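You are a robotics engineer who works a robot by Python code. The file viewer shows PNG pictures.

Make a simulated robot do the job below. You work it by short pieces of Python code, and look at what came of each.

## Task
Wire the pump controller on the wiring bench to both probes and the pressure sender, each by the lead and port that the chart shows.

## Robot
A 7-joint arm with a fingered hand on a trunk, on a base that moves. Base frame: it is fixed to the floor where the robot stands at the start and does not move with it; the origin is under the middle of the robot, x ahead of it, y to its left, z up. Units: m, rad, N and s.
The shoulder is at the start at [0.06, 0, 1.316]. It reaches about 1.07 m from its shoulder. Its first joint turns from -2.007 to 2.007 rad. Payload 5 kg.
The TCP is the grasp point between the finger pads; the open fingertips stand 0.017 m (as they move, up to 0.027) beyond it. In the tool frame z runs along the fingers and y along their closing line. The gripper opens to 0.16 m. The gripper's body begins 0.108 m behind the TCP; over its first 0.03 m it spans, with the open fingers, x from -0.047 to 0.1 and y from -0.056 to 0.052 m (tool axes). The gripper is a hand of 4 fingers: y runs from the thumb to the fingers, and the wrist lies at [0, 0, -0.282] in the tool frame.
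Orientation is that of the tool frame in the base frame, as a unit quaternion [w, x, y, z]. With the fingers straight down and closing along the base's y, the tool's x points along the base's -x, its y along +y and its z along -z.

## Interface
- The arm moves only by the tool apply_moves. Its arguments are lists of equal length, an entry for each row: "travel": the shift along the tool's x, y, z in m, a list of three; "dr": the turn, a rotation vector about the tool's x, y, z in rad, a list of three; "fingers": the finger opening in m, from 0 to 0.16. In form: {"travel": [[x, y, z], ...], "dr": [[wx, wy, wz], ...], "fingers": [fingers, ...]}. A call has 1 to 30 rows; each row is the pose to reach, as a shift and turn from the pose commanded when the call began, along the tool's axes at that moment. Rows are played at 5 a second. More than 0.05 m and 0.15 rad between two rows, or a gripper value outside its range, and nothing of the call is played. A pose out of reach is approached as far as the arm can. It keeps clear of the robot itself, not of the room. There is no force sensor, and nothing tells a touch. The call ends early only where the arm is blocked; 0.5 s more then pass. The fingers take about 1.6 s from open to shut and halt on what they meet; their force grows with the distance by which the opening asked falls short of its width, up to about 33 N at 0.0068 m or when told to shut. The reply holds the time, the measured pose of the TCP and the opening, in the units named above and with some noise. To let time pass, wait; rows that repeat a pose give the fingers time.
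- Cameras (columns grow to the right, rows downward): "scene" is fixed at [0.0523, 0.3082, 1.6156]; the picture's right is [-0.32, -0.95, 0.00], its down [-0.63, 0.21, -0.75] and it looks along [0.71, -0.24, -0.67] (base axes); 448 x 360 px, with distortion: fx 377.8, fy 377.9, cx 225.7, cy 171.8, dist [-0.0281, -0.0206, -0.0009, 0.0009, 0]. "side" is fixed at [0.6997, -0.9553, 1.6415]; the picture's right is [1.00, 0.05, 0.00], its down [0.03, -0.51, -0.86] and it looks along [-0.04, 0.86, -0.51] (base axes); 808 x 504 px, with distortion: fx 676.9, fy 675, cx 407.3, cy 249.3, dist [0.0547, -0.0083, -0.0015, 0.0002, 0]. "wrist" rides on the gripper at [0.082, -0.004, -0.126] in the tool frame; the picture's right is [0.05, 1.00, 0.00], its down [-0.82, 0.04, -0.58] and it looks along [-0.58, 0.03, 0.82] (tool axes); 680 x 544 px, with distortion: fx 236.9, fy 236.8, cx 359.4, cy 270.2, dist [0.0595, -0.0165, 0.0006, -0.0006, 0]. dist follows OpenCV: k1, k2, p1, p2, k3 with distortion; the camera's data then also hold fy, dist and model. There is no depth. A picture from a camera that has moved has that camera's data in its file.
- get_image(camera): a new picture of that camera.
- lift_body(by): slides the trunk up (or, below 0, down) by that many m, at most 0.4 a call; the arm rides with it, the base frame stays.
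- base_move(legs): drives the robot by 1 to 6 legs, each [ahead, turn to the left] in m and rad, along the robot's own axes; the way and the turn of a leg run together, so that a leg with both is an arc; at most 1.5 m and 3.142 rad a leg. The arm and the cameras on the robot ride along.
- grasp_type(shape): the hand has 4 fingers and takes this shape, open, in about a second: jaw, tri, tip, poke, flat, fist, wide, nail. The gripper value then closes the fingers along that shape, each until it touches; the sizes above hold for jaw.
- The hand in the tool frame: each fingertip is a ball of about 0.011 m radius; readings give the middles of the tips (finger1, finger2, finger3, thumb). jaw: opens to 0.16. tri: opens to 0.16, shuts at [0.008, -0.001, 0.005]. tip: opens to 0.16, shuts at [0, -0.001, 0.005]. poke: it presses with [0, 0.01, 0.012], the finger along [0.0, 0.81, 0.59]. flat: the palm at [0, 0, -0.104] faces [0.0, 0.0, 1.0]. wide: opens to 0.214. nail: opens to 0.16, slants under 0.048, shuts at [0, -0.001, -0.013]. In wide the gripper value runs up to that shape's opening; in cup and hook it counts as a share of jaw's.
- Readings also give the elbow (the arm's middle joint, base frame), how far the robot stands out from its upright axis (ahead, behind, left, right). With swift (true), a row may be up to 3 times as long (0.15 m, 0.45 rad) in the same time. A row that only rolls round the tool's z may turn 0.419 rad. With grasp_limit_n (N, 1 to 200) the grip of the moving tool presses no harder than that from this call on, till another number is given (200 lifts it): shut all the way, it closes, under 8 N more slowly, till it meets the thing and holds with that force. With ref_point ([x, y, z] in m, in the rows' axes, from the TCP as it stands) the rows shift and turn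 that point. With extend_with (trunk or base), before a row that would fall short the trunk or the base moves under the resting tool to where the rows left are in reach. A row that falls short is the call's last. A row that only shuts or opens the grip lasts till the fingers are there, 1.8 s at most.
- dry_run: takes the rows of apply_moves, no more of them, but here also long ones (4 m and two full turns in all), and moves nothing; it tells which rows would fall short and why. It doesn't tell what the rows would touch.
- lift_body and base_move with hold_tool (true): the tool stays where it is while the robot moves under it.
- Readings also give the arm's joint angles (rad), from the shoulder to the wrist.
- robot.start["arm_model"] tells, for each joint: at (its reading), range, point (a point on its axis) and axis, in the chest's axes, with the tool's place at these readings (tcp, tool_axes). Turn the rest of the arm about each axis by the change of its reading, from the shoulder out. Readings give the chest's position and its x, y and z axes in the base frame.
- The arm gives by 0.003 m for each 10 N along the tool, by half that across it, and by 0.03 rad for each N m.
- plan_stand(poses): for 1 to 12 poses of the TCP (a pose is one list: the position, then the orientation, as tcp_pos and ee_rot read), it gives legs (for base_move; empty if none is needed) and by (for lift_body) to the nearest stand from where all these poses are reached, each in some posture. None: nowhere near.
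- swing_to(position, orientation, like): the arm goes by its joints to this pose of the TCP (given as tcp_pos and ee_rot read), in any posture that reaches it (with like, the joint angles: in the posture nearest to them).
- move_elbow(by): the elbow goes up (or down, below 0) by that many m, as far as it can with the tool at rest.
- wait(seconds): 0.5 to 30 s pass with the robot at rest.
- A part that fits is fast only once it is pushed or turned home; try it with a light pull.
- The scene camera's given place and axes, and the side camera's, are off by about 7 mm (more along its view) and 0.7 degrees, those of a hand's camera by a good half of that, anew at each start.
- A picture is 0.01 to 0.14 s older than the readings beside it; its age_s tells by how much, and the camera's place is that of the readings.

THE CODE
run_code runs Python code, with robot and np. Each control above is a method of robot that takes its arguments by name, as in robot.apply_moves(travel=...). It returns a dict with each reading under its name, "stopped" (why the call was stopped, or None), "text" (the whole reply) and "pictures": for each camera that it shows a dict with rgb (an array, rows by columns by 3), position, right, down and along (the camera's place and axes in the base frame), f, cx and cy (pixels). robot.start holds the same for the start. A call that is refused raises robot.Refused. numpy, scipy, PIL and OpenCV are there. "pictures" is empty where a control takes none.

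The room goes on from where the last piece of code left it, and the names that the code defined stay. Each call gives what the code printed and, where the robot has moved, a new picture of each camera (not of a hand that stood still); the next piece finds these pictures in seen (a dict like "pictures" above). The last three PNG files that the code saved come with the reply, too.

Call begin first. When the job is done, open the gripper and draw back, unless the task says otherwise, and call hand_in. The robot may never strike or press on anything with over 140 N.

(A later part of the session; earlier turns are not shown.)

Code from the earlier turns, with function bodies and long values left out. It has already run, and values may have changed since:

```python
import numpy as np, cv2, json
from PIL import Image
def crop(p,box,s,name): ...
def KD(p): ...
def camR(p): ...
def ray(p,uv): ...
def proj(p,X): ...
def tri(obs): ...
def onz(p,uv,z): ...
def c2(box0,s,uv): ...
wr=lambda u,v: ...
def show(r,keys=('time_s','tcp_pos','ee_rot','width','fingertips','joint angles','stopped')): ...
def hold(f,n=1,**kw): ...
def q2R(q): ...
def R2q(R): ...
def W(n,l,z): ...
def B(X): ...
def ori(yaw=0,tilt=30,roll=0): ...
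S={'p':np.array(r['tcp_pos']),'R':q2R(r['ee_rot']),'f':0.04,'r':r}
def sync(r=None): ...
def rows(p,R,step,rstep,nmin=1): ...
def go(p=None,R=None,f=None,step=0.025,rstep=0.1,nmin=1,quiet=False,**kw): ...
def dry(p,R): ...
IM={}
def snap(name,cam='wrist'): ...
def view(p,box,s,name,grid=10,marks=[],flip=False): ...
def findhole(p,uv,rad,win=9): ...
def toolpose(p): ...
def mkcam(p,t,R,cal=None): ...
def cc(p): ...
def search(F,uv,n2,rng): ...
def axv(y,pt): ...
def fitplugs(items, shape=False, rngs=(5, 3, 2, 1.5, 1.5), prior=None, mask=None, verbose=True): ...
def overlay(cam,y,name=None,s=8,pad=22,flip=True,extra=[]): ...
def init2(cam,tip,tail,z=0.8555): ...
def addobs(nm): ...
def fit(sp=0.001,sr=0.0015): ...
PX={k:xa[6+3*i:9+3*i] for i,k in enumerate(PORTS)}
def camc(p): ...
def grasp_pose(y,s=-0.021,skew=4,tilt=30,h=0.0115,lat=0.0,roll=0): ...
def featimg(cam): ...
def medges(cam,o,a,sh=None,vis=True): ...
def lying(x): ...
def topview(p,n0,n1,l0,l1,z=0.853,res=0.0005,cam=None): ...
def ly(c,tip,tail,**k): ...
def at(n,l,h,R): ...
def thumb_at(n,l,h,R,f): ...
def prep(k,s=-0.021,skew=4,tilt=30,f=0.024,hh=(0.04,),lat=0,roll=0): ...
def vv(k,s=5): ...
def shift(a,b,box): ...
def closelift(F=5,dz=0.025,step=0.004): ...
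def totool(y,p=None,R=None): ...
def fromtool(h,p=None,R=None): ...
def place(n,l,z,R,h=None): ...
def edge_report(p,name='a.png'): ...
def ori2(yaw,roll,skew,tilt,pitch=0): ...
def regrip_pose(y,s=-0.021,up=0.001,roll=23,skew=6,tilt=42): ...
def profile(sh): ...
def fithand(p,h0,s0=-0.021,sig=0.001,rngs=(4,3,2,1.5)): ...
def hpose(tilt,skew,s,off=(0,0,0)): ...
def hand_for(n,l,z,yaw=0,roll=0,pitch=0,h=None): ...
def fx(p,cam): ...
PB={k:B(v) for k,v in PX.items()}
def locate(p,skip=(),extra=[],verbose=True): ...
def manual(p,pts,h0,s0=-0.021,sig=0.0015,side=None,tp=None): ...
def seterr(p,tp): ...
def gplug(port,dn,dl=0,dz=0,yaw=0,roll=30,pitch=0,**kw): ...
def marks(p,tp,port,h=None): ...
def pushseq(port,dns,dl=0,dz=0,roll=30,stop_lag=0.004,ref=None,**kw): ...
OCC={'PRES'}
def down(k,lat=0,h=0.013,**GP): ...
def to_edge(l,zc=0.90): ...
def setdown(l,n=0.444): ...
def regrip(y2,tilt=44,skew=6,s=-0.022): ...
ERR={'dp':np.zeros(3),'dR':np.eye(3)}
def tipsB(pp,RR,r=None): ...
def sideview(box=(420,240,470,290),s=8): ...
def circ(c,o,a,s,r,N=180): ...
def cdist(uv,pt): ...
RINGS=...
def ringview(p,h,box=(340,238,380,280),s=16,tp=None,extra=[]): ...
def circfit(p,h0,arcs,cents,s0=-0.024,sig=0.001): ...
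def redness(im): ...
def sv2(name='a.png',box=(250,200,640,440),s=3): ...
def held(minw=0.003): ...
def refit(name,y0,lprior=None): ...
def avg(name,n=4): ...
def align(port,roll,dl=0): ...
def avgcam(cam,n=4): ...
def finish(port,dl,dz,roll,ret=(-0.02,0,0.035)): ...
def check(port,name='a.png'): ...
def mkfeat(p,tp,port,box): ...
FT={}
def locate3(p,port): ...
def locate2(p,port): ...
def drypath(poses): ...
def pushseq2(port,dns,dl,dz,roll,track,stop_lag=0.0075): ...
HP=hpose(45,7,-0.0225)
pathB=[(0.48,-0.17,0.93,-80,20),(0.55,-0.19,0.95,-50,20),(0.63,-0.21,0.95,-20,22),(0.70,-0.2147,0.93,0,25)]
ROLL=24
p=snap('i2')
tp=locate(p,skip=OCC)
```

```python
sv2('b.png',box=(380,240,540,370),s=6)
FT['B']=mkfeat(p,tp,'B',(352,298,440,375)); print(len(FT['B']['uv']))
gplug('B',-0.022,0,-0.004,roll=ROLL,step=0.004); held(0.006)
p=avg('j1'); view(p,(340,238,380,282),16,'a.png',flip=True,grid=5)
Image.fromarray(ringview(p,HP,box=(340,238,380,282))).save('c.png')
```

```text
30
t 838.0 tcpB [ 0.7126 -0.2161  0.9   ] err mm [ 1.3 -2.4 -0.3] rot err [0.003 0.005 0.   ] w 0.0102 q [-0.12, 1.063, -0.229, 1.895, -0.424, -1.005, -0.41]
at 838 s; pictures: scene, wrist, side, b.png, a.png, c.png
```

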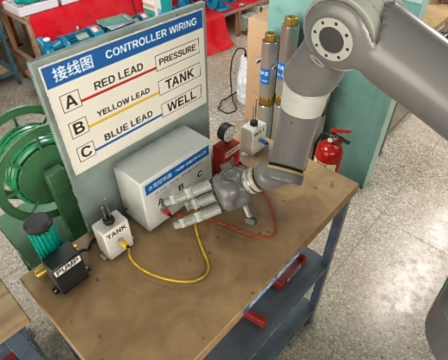

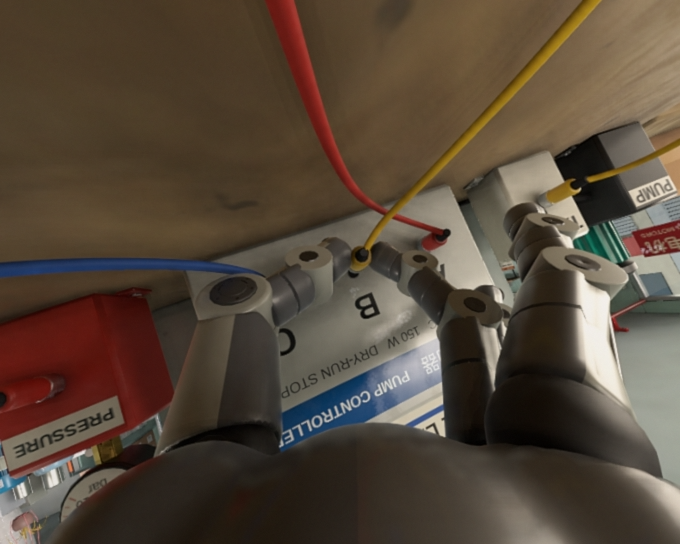

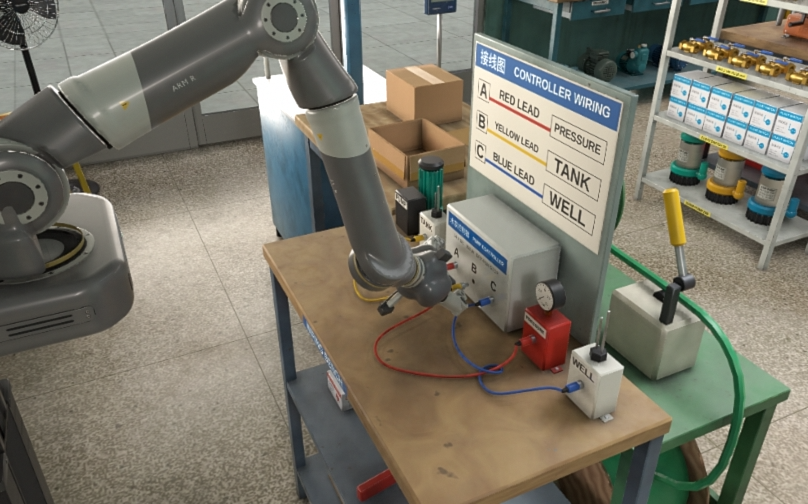

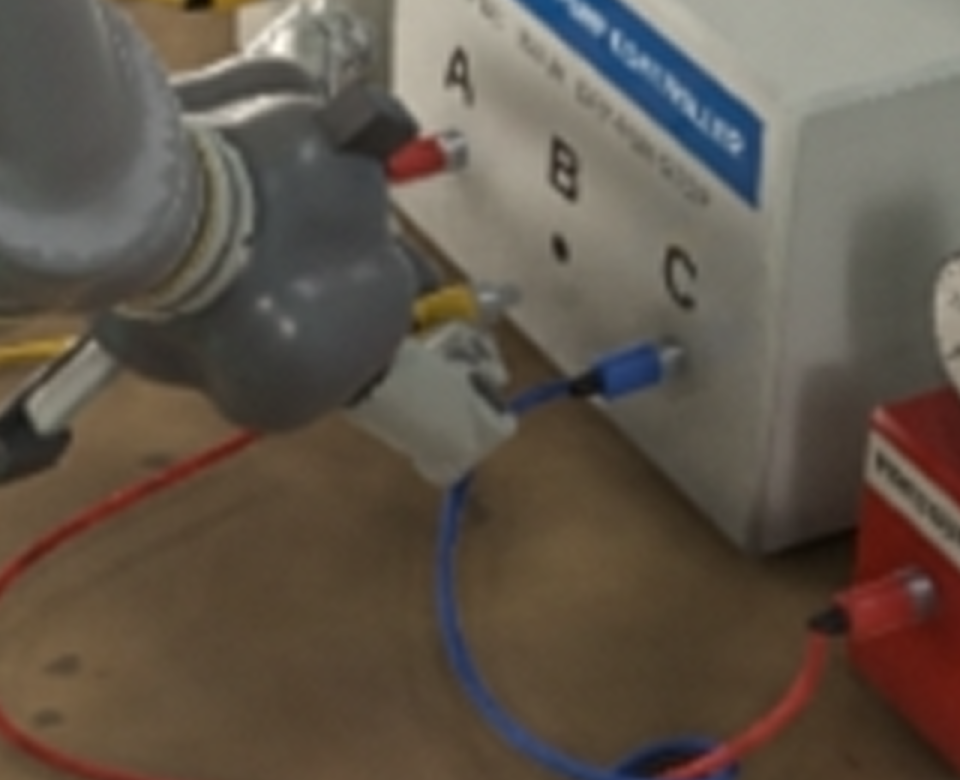

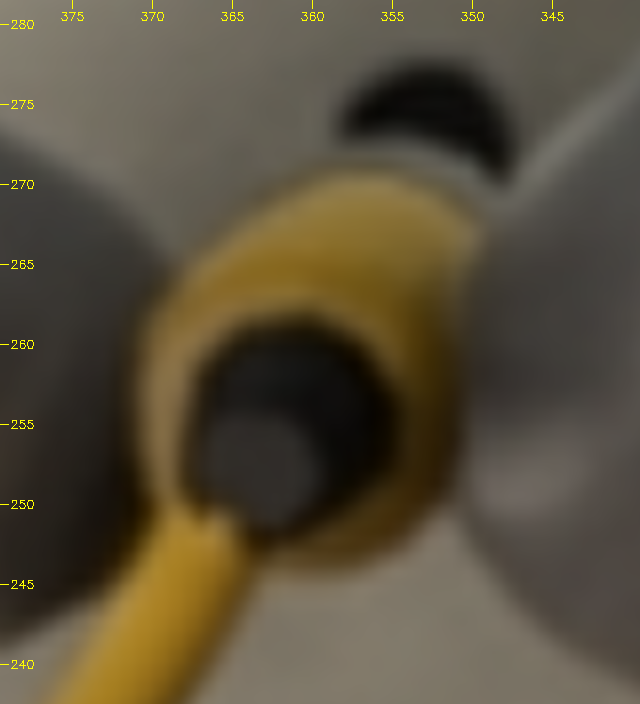

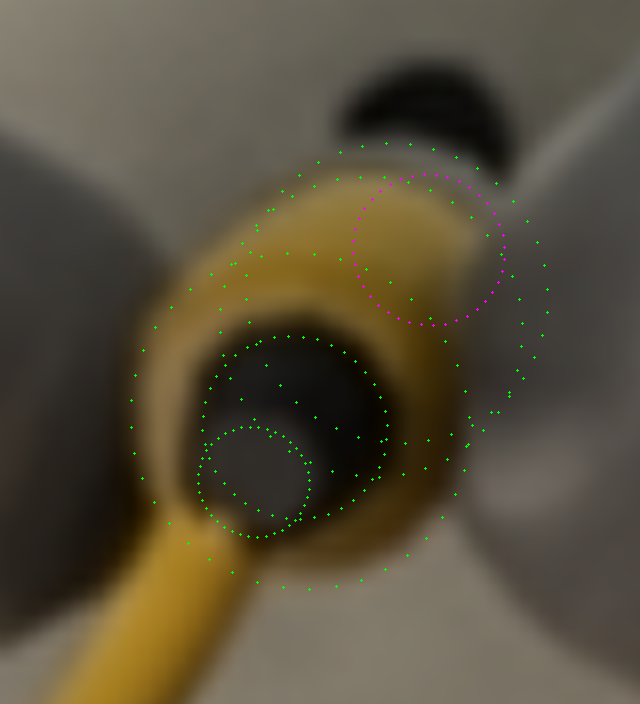

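```python
p=IM['j1']; c=mkcam(p,p['cp'],p['cR'])
def tool_pt(uv,x):
    d=ray(c,uv); d=d[1] if isinstance(d,tuple) else d
    o=p['cR'].T@(c['position']-p['cp']); dt=p['cR'].T@d
    return o+dt*(x-o[0])/dt[0]
KN={'th_big':tool_pt((232,290),0.016),'th_small':tool_pt((309,256),0.012),'f2_big':tool_pt((476,305),0.012),'f2_small':tool_pt((419,260),0.011),'f1_big':tool_pt((580,262),0.043),'f1_small':tool_pt((545,218),0.041)}
for k,v in KN.items(): print(k,v)
for roll in (24,16,12,8,4):
    pp,RR=hand_for(*(PB['B']+[0.004,0,0]),0,roll)
    print(roll,{k:B(pp+RR@v).round(3).tolist() for k,v in KN.items()}, tipsB(pp,RR)[[0,2]].round(3).tolist())
HP1=circfit(p,HP,{'col':[(357.5,272.7),(355.5,273.0),(353,272.6),(351,271.7),(349,270.3)],'red':[(361,269.5),(358.5,270.7),(356,270.9),(353.5,270.3),(351.2,269.0)]},{'rel':(361.2,255.4),'tail':(363.2,252.3)},s0=-0.022)
Image.fromarray(ringview(p,HP1,box=(340,238,380,282))).save('c.png')
```

```text
th_big [ 0.016 -0.054 -0.051]
th_small [ 0.012  -0.0291 -0.0159]
f2_big [ 0.012   0.0502 -0.0497]
f2_small [ 0.011   0.0329 -0.013 ]
f1_big [ 0.043   0.0686 -0.0607]
f1_small [ 0.041   0.0855 -0.0182]
24 {'th_big': [0.697, -0.28, 0.901], 'th_small': [0.722, -0.246, 0.893], 'f2_big': [0.688, -0.186, 0.945], 'f2_small': [0.717, -0.189, 0.917], 'f1_big': [0.656, -0.167, 0.938], 'f1_small': [0.686, -0.137, 0.921]} [[0.708, -0.123, 0.917], [0.75, -0.135, 0.959]]
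16 {'th_big': [0.697, -0.279, 0.91], 'th_small': [0.722, -0.246, 0.897], 'f2_big': [0.688, -0.18, 0.941], 'f2_small': [0.717, -0.187, 0.913], 'f1_big': [0.656, -0.162, 0.931], 'f1_small': [0.686, -0.135, 0.91]} [[0.708, -0.121, 0.904], [0.75, -0.128, 0.947]]
12 {'th_big': [0.697, -0.279, 0.915], 'th_small': [0.722, -0.247, 0.899], 'f2_big': [0.688, -0.177, 0.938], 'f2_small': [0.717, -0.186, 0.911], 'f1_big': [0.656, -0.16, 0.928], 'f1_small': [0.686, -0.134, 0.904]} [[0.708, -0.121, 0.898], [0.75, -0.125, 0.941]]
8 {'th_big': [0.697, -0.277, 0.919], 'th_small': [0.722, -0.246, 0.901], 'f2_big': [0.688, -0.175, 0.936], 'f2_small': [0.717, -0.185, 0.909], 'f1_big': [0.656, -0.158, 0.924], 'f1_small': [0.686, -0.134, 0.898]} [[0.708, -0.121, 0.891], [0.75, -0.122, 0.934]]
4 {'th_big': [0.697, -0.276, 0.924], 'th_small': [0.722, -0.246, 0.904], 'f2_big': [0.688, -0.172, 0.933], 'f2_small': [0.717, -0.184, 0.907], 'f1_big': [0.656, -0.157, 0.92], 'f1_small': [0.686, -0.134, 0.893]} [[0.708, -0.122, 0.885], [0.75, -0.12, 0.928]]
res [ 0.2  0.4  0.2 -0.1 -0.1 -1.  -0.1  0.2  0.2  0.  -0.8  0.2  0.5 -0.2 -0. ] 
plug [ 0.7369 -0.2121  0.8974  0.0205 -0.0026] [ 1.1766 -0.1492] hand: tilt 45.6 skew 6.1 s -22.0 off [ 0.4 -0.   0.3]
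at 838 s; pictures: c.png
```

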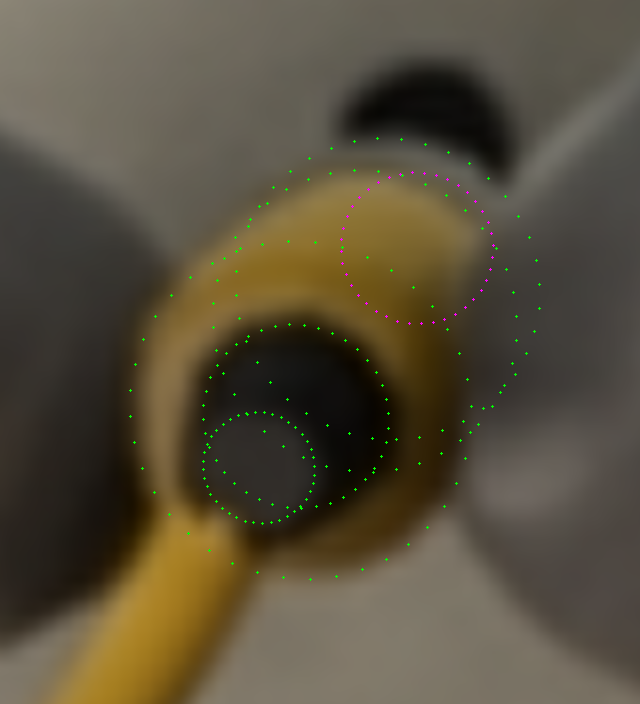

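```python
HP=HP1; ROLL=10
gplug('B',-0.028,0,-0.004,roll=24,step=0.004); held(0.006)
print(drypath([hand_for(*(PB['B']+[-0.028,0,-0.01]),0,ROLL),hand_for(*(PB['B']+[0.011,0,0]),0,ROLL)]))
gplug('B',-0.028,0,-0.010,roll=ROLL,step=0.004,rstep=0.04); held(0.006)
p=snap('i2'); tp=locate(p,skip=OCC); seterr(p,tp); print(shift(IM['j1'],p,(350,240,373,262)))
view(p,(300,225,420,325),7,'a.png',flip=True,grid=10,marks=[proj(mkcam(p,*tp),PX['B'])])
sv2('b.png',box=(380,240,540,370),s=6)
```

```text
t 838.7 tcpB [ 0.7057 -0.2155  0.8988] err mm [ 0. -2. -1.] rot err [-0.    -0.003  0.001] w 0.0102 q [-0.126, 1.061, -0.225, 1.92, -0.372, -1.026, -0.438]
every row is in reach

t 840.4 tcpB [ 0.707  -0.2134  0.8924] err mm [ 1.3 -0.7 -1.6] rot err [-0.001 -0.002 -0.001] w 0.0101 q [-0.337, 1.063, -0.346, 1.941, -0.194, -0.874, -0.641]
locate [('B', array([351.1, 281.1]))] d mm [-0.0114 -1.1175 -1.5153] rot [ 0.0001  0.0008 -0.0006] res [-0.1 -0.1]
[0.1047 0.7118]
at 840 s; pictures: scene, wrist, side, a.png, b.png
```

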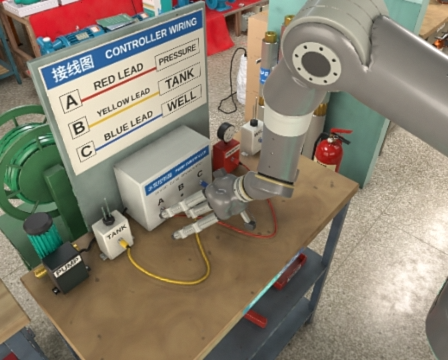

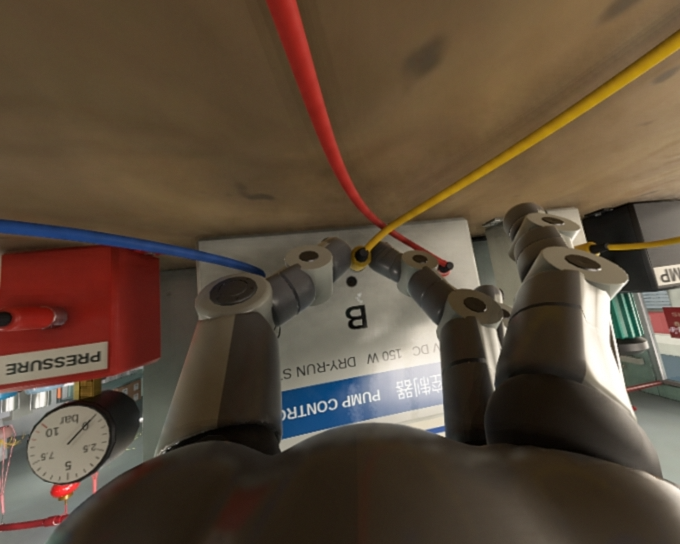

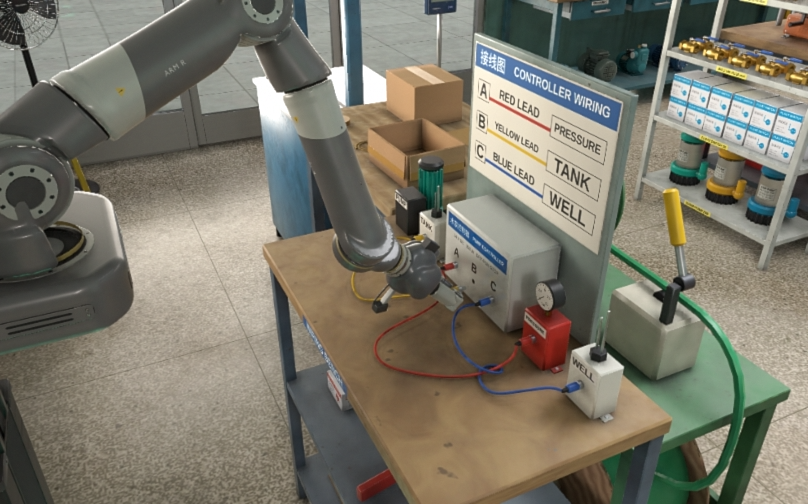

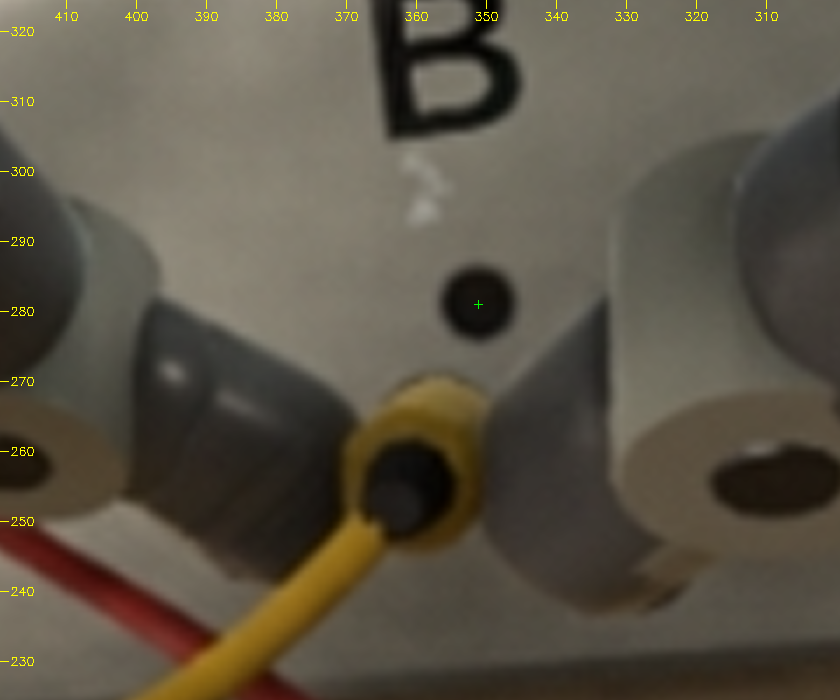

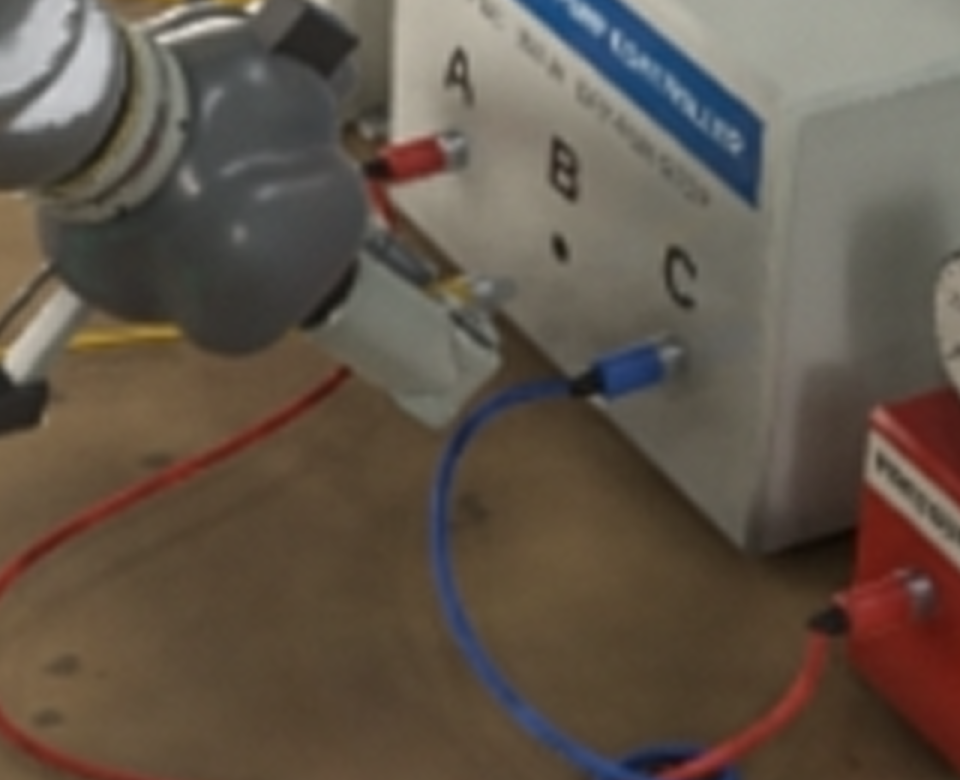

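```python
FT['B']=mkfeat(p,tp,'B',(335,300,430,385)); print(len(FT['B']['uv']))
gplug('B',-0.022,0,-0.004,roll=ROLL,step=0.004); held(0.006)
p=avg('j1'); view(p,(340,238,380,282),16,'a.png',flip=True,grid=5)
Image.fromarray(ringview(p,HP,box=(340,238,380,282))).save('c.png')
```

```text
30
t 841.2 tcpB [ 0.7133 -0.2137  0.8982] err mm [ 1.4  0.3 -1.9] rot err [-0.002 -0.002 -0.003] w 0.0101 q [-0.333, 1.051, -0.347, 1.93, -0.215, -0.853, -0.632]
at 841 s; pictures: scene, wrist, side, a.png, c.png
```

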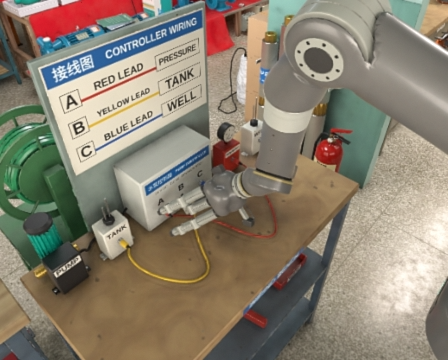

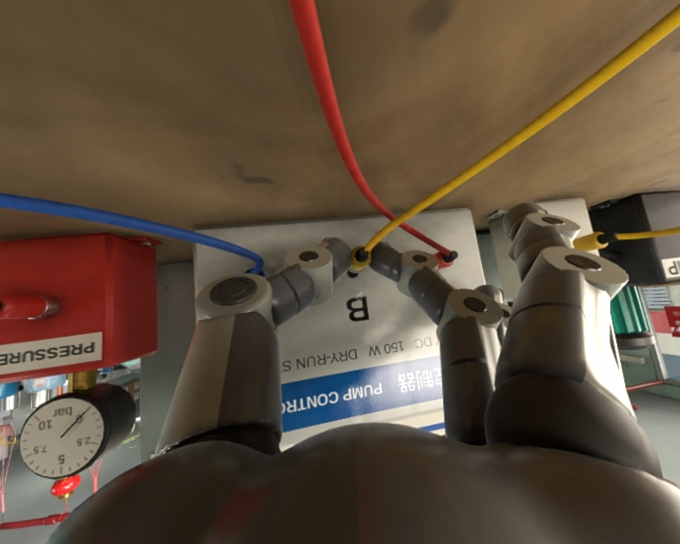

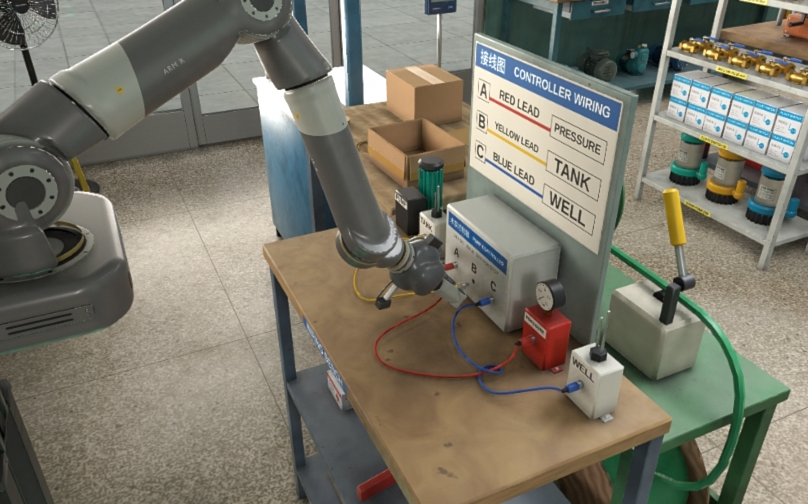

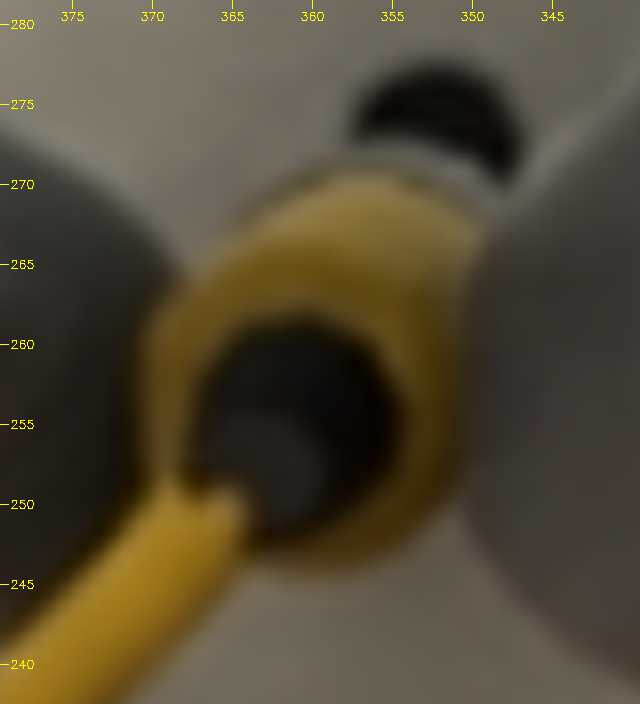

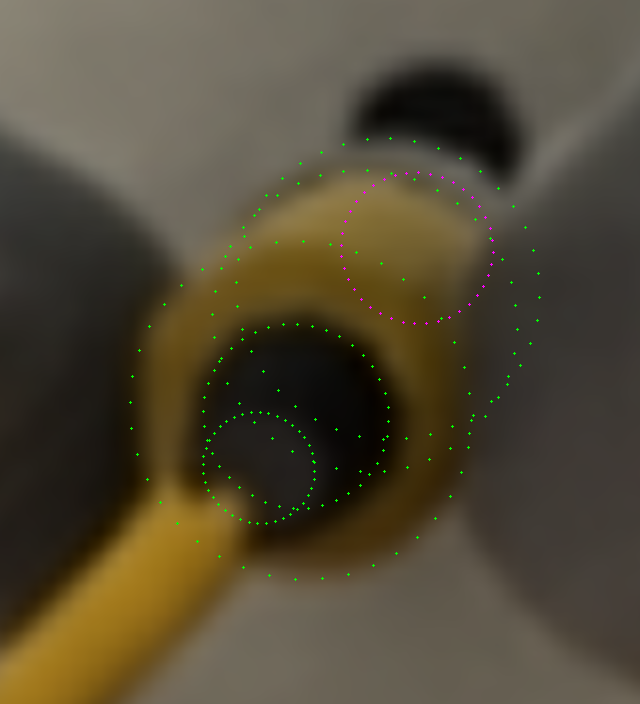

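```python
align('B',ROLL)
Image.fromarray(sideview((445,260,500,310),12)).save('b.png')
```

```text
locate [('B', array([354.6, 280.6]))] d mm [ 0.0686 -1.2006 -0.7827] rot [ 0.0001  0.0004 -0.0005] res [-0.1 -0.1]
[-0.0159 -0.0001 -0.0113] [-0.3554  0.4166]
[-0.0127 -0.0008 -0.0049]
at 843 s; pictures: scene, wrist, side, a.png, b.png
```

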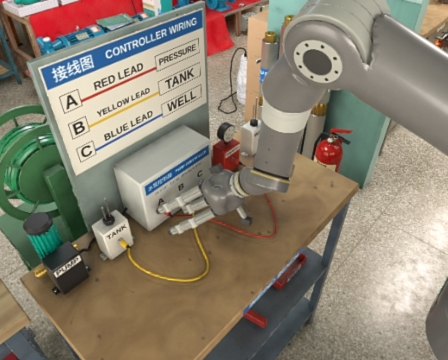

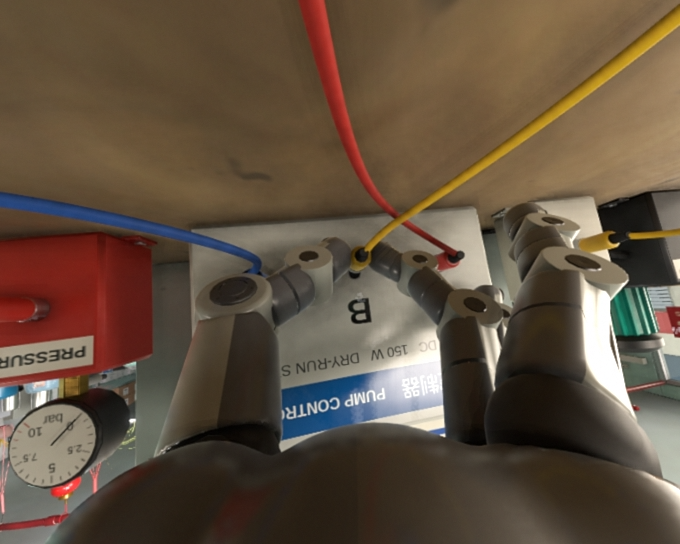

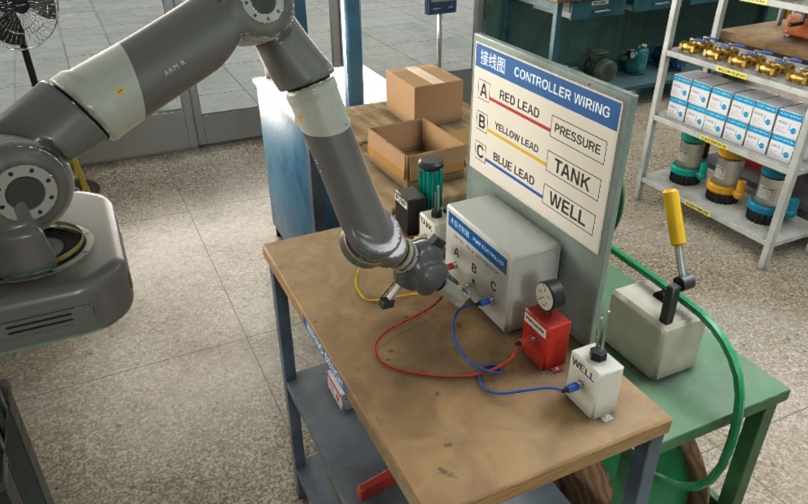

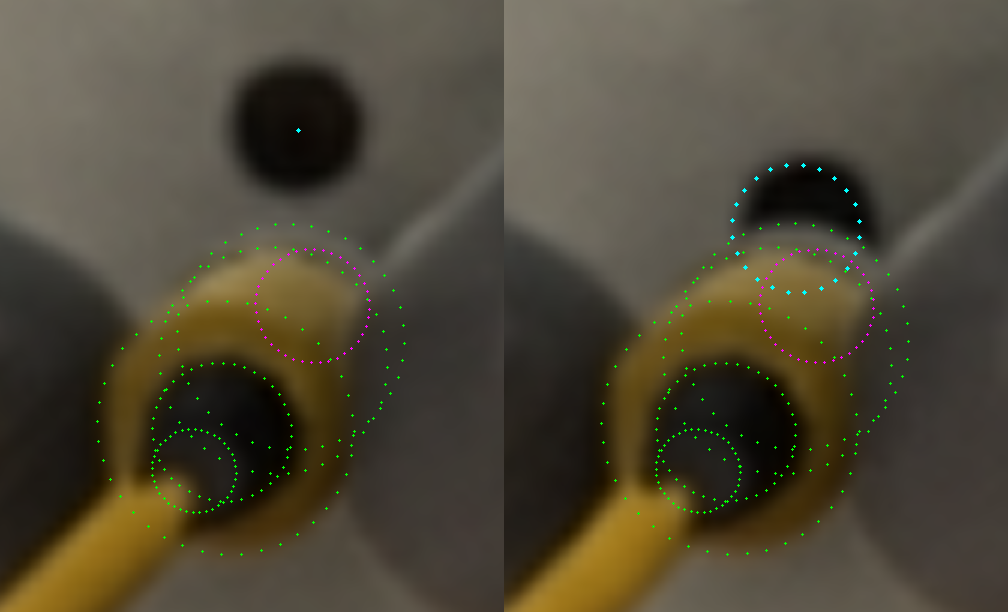

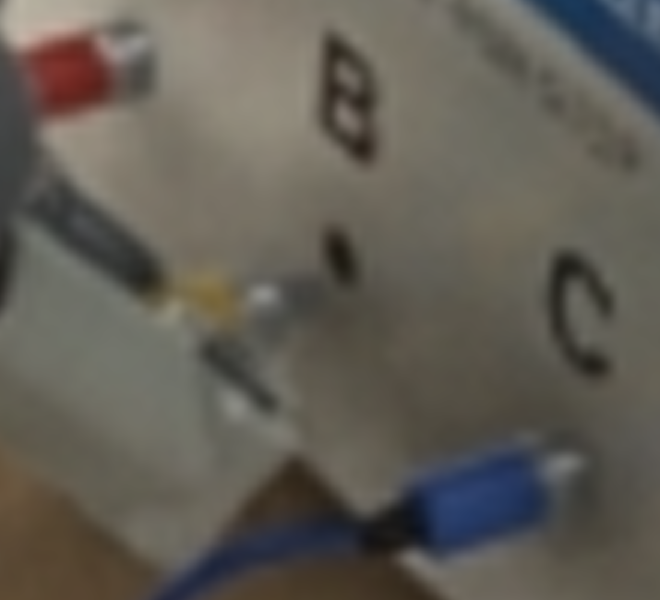

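```python
ims=[]
for dz in (-0.002,0.0):
    gplug('B',-0.015,0,dz,roll=ROLL,step=0.003,quiet=True)
    p=avg('i4'); tpc=(p['cp']+ERR['dp'],ERR['dR']@p['cR']); c=mkcam(p,*tpc)
    tp2=locate2(p,'B'); print(dz,(fromtool(HP,*tp2)[:3]-PB['B'])*1e3, shift(IM['j1'],p,(350,240,373,262)))
    ims.append(ringview(p,HP,box=(338,241,380,285),s=12,tp=tpc,extra=list(circ(c,PX['B'],W(1,0,0),0,0.0043,24))))
Image.fromarray(np.hstack(ims)).save('a.png')
Image.fromarray(sideview((445,260,500,310),12)).save('b.png')
```

```text
-0.002 [-16.3397  -8.5839  -2.5197] [-0.1925 -0.0663]
0.0 [-15.515   -1.3066   0.3415] [-0.1045 -0.0772]
at 844 s; pictures: scene, wrist, side, a.png, b.png
```

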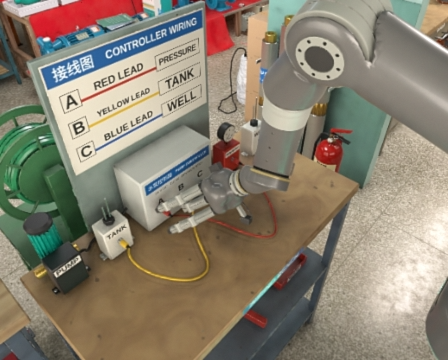

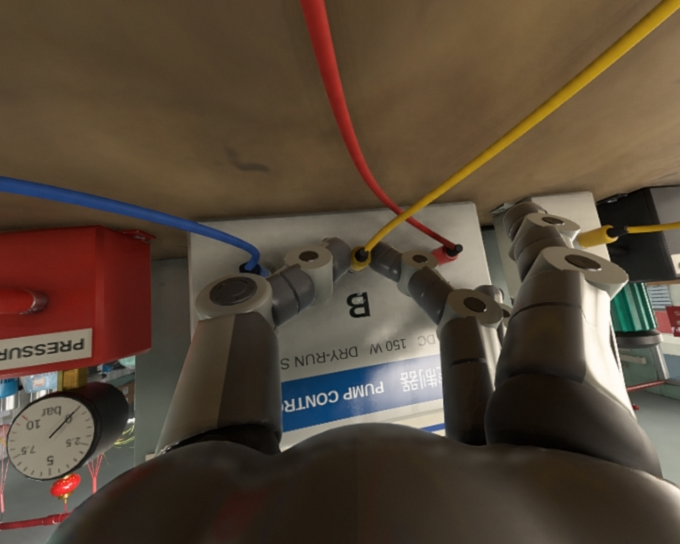

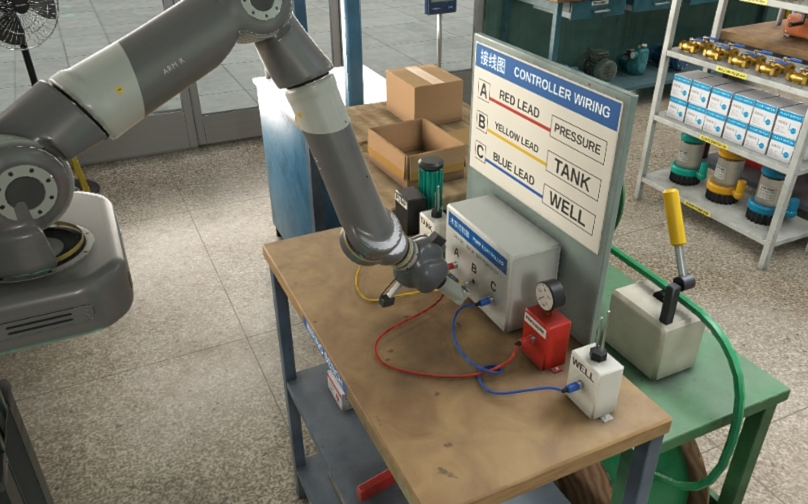

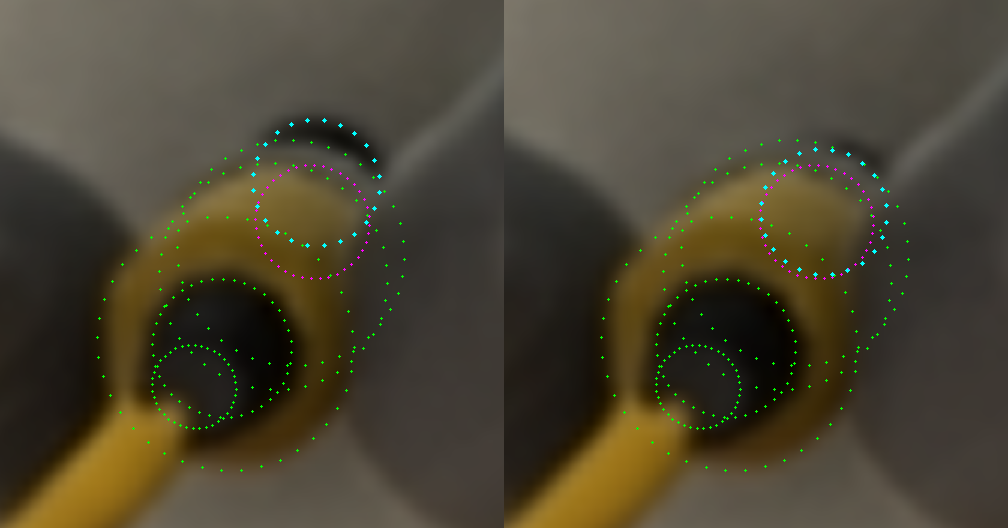

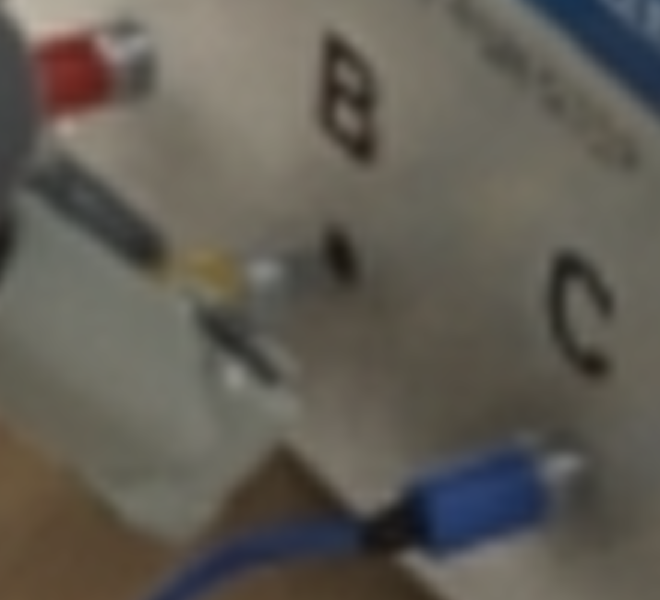

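```python
FT.pop('B',None)
DL,DZ=-0.0002,0.0002
ims=[]
for dn in [-0.014,-0.0115,-0.009,-0.0065,-0.004,-0.0015]:
    r=gplug('B',dn,DL,DZ,roll=ROLL,quiet=True,step=0.002); p=snap('push')
    e=B(np.array(r['tcp_pos'])-S['p']); sh=shift(IM['i4'],p,(350,240,373,262))
    print('cmd',dn*1e3,'meas err',(e*1e3).round(1),'w',r['width'],'inhand',sh.round(1),'letterB',shift(IM['i4'],p,(340,288,376,324)).round(1))
    ims.append(view(p,(335,232,385,287),6,None,flip=True,grid=0))
    if np.abs(sh).max()>2.0 or -e[0]>0.004: break
Image.fromarray(np.hstack(ims)).save('a.png')
Image.fromarray(sideview((445,260,500,310),12)).save('b.png')
```

```text
cmd -14.0 meas err [ 1.1 -0.4 -0.8] w 0.0101 inhand [-0. -0.] letterB [ 0.6 -0.9]
cmd -11.5 meas err [ 0.5 -0.6  0.1] w 0.0101 inhand [-0.  -0.1] letterB [ 1.2 -0.8]
cmd -9.0 meas err [ 0.4 -1.7 -0.8] w 0.0101 inhand [-0.4 -0.4] letterB [ 1.9 -0.7]
cmd -6.5 meas err [-0.5 -1.4 -1.5] w 0.0107 inhand [-0.3  0.1] letterB [ 2.1 -0.5]
cmd -4.0 meas err [-0.7 -1.1 -1.1] w 0.0107 inhand [-0.2 -0. ] letterB [ 3.2 -0.1]
cmd -1.5 meas err [-2.7 -0.9 -1.5] w 0.0108 inhand [ 0.1 -0.2] letterB [3.4 0.6]
at 848 s; pictures: scene, wrist, side, a.png, b.png
```

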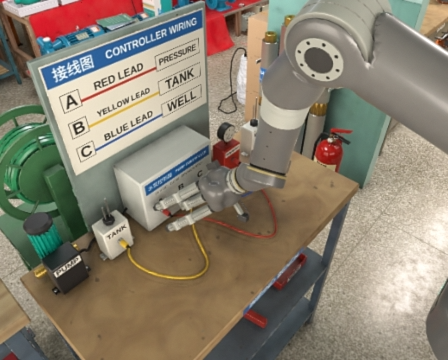

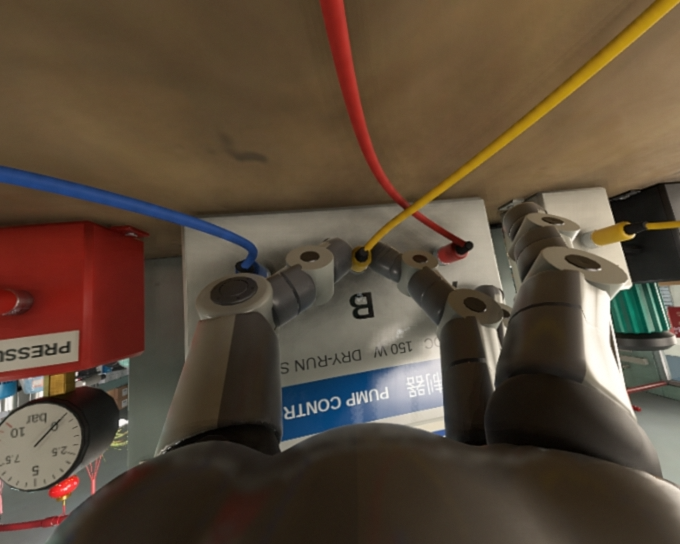

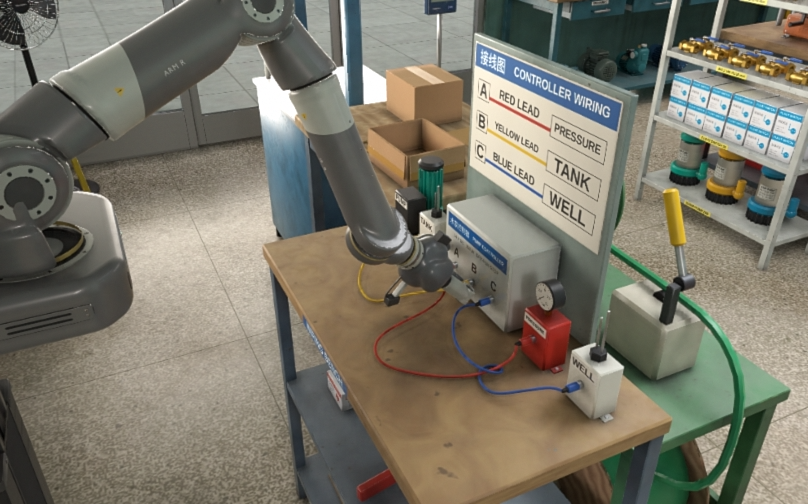

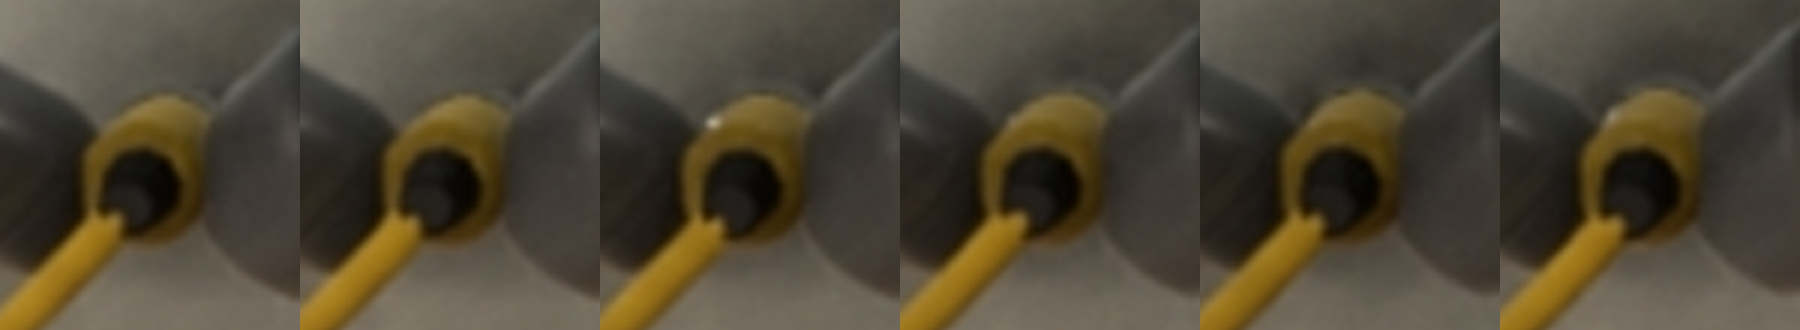

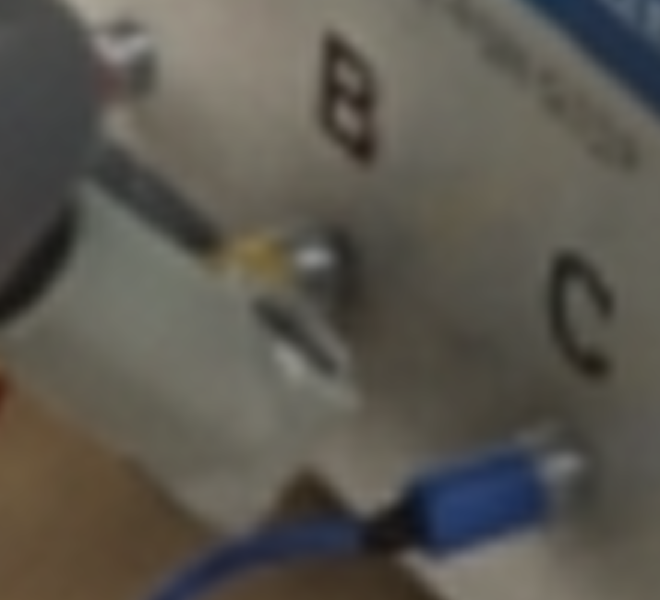

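```python
ims=[]
def onepush(dn):
    r=gplug('B',dn,DL,DZ,roll=ROLL,quiet=True,step=0.002); p=snap('push')
    e=B(np.array(r['tcp_pos'])-S['p']); sh=shift(IM['i4'],p,(350,240,373,262))
    f3=tipsB(np.array(r['tcp_pos']),q2R(r['ee_rot']))[2]
    print('cmd',round(dn*1e3,1),'meas err',(e*1e3).round(1),'w',r['width'],'inhand',sh.round(1),'A plug',shift(IM['pp'],p,(440,232,485,266)).round(1),'f3 n',f3[0].round(4))
    ims.append(np.vstack([view(p,(335,232,385,287),6,None,flip=True,grid=0),sideview((458,268,488,298),10)]))
    return e
IM['pp']=IM['push']
for dn in [0.001,0.003,0.005,0.007,0.009,0.011]:
    e=onepush(dn)
    if -e[0]>0.0075: break
Image.fromarray(np.hstack(ims)).save('a.png')
```

```text
cmd 1.0 meas err [-3.7 -1.4 -1.8] w 0.0108 inhand [-0.  -0.4] A plug [1.4 0.2] f3 n 0.7448
cmd 3.0 meas err [-5.9 -1.4 -0.7] w 0.0111 inhand [ 0.1 -0.2] A plug [ 2.3 -0.6] f3 n 0.7445
cmd 5.0 meas err [-4.9 -2.2 -1.2] w 0.0112 inhand [0.2 0. ] A plug [ 4.9 -2. ] f3 n 0.7476
cmd 7.0 meas err [-5.  -0.9 -2.6] w 0.0113 inhand [0.3 0.1] A plug [ 6.1 -2. ] f3 n 0.7491
cmd 9.0 meas err [-6.6 -0.9 -2.4] w 0.0114 inhand [0.7 0.2] A plug [ 6.2 -2.4] f3 n 0.7495
cmd 11.0 meas err [-8.2 -1.3 -2.8] w 0.0119 inhand [0.9 0.3] A plug [ 6.7 -2.5] f3 n 0.75
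at 851 s; pictures: scene, wrist, side, a.png
```

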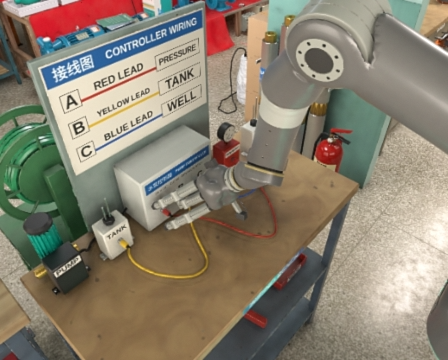

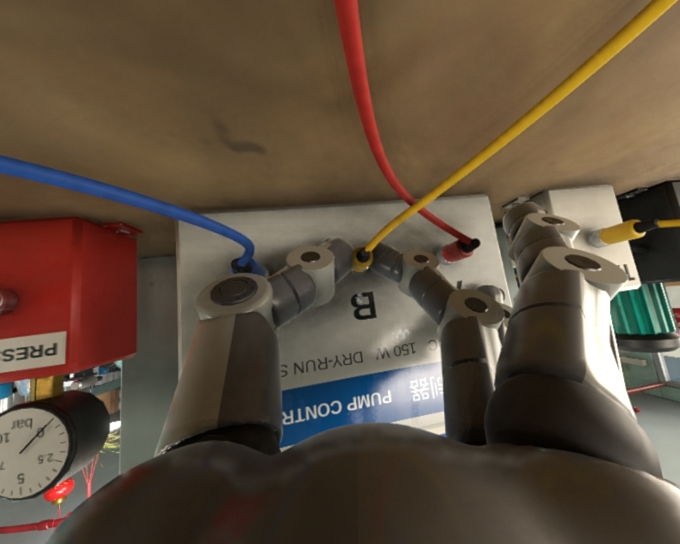

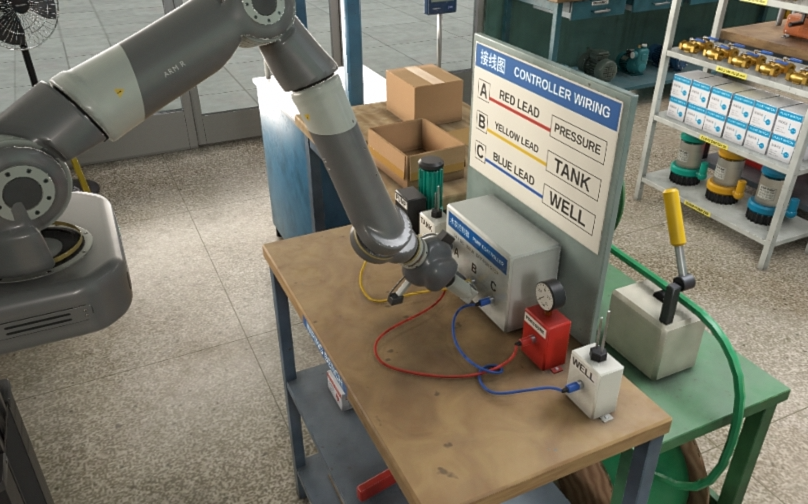

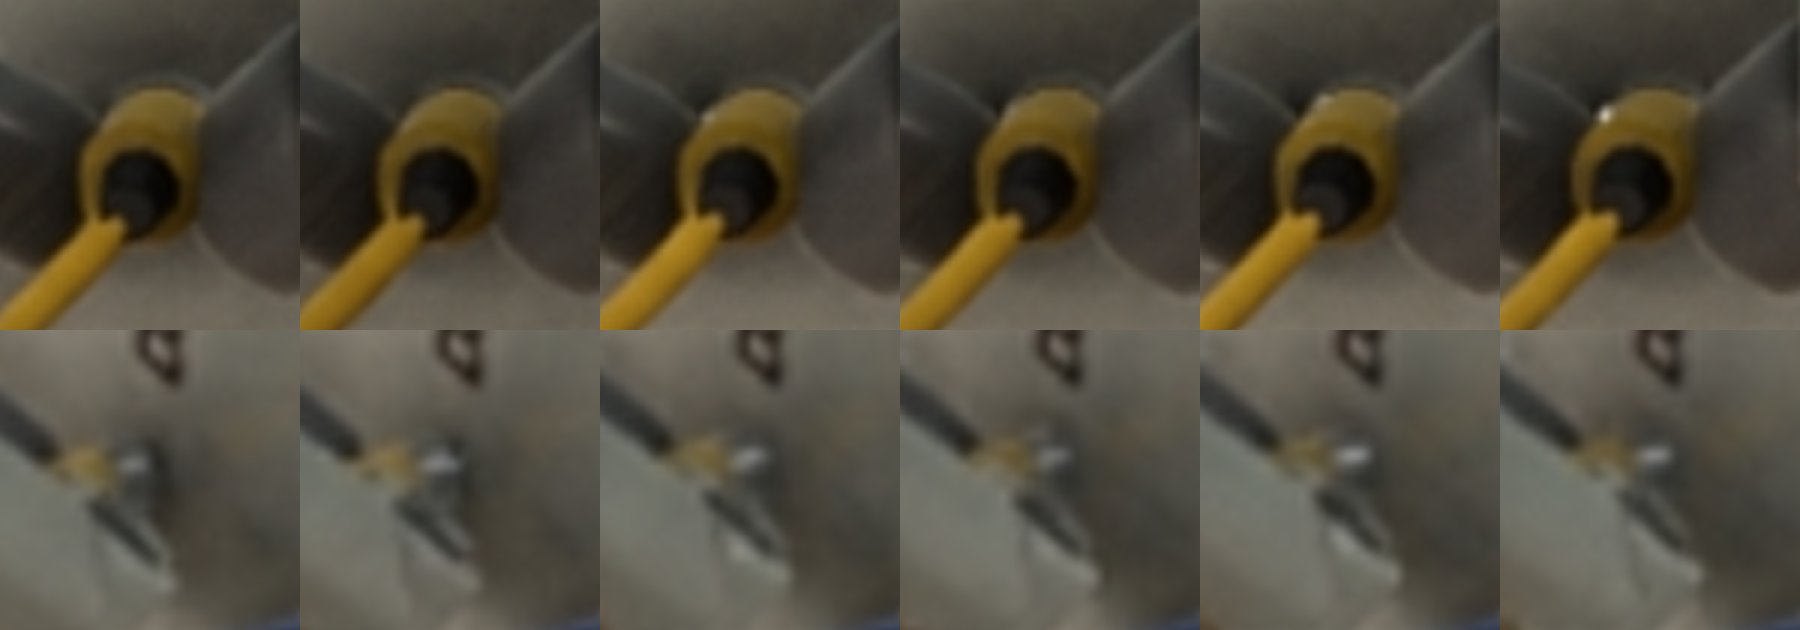

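```python
ims=[]
for dn in [0.006,0.003,0.001,-0.0005,-0.002,0.001]:
    e=onepush(dn)
Image.fromarray(np.hstack(ims)).save('a.png')
```

```text
cmd 6.0 meas err [-3.6 -1.1 -2.6] w 0.012 inhand [1.1 0.6] A plug [ 6.2 -2.6] f3 n 0.7499
cmd 3.0 meas err [-0.2 -1.6 -1.3] w 0.0119 inhand [0.7 0.6] A plug [ 5.9 -2.8] f3 n 0.7502
cmd 1.0 meas err [ 1.6 -1.5 -1.3] w 0.0118 inhand [0.6 0.8] A plug [ 5.6 -2.7] f3 n 0.75
cmd -0.5 meas err [ 2.4 -1.8 -0.9] w 0.0108 inhand [0.2 0.6] A plug [ 4.8 -3. ] f3 n 0.75
cmd -2.0 meas err [ 3.6 -1.8 -0.8] w 0.0103 inhand [0.1 0.5] A plug [ 4.3 -3. ] f3 n 0.7497
cmd 1.0 meas err [ 0.9 -1.9 -1. ] w 0.0104 inhand [0.2 0.4] A plug [ 4.8 -2.8] f3 n 0.75
at 855 s; pictures: scene, wrist, side, a.png
```

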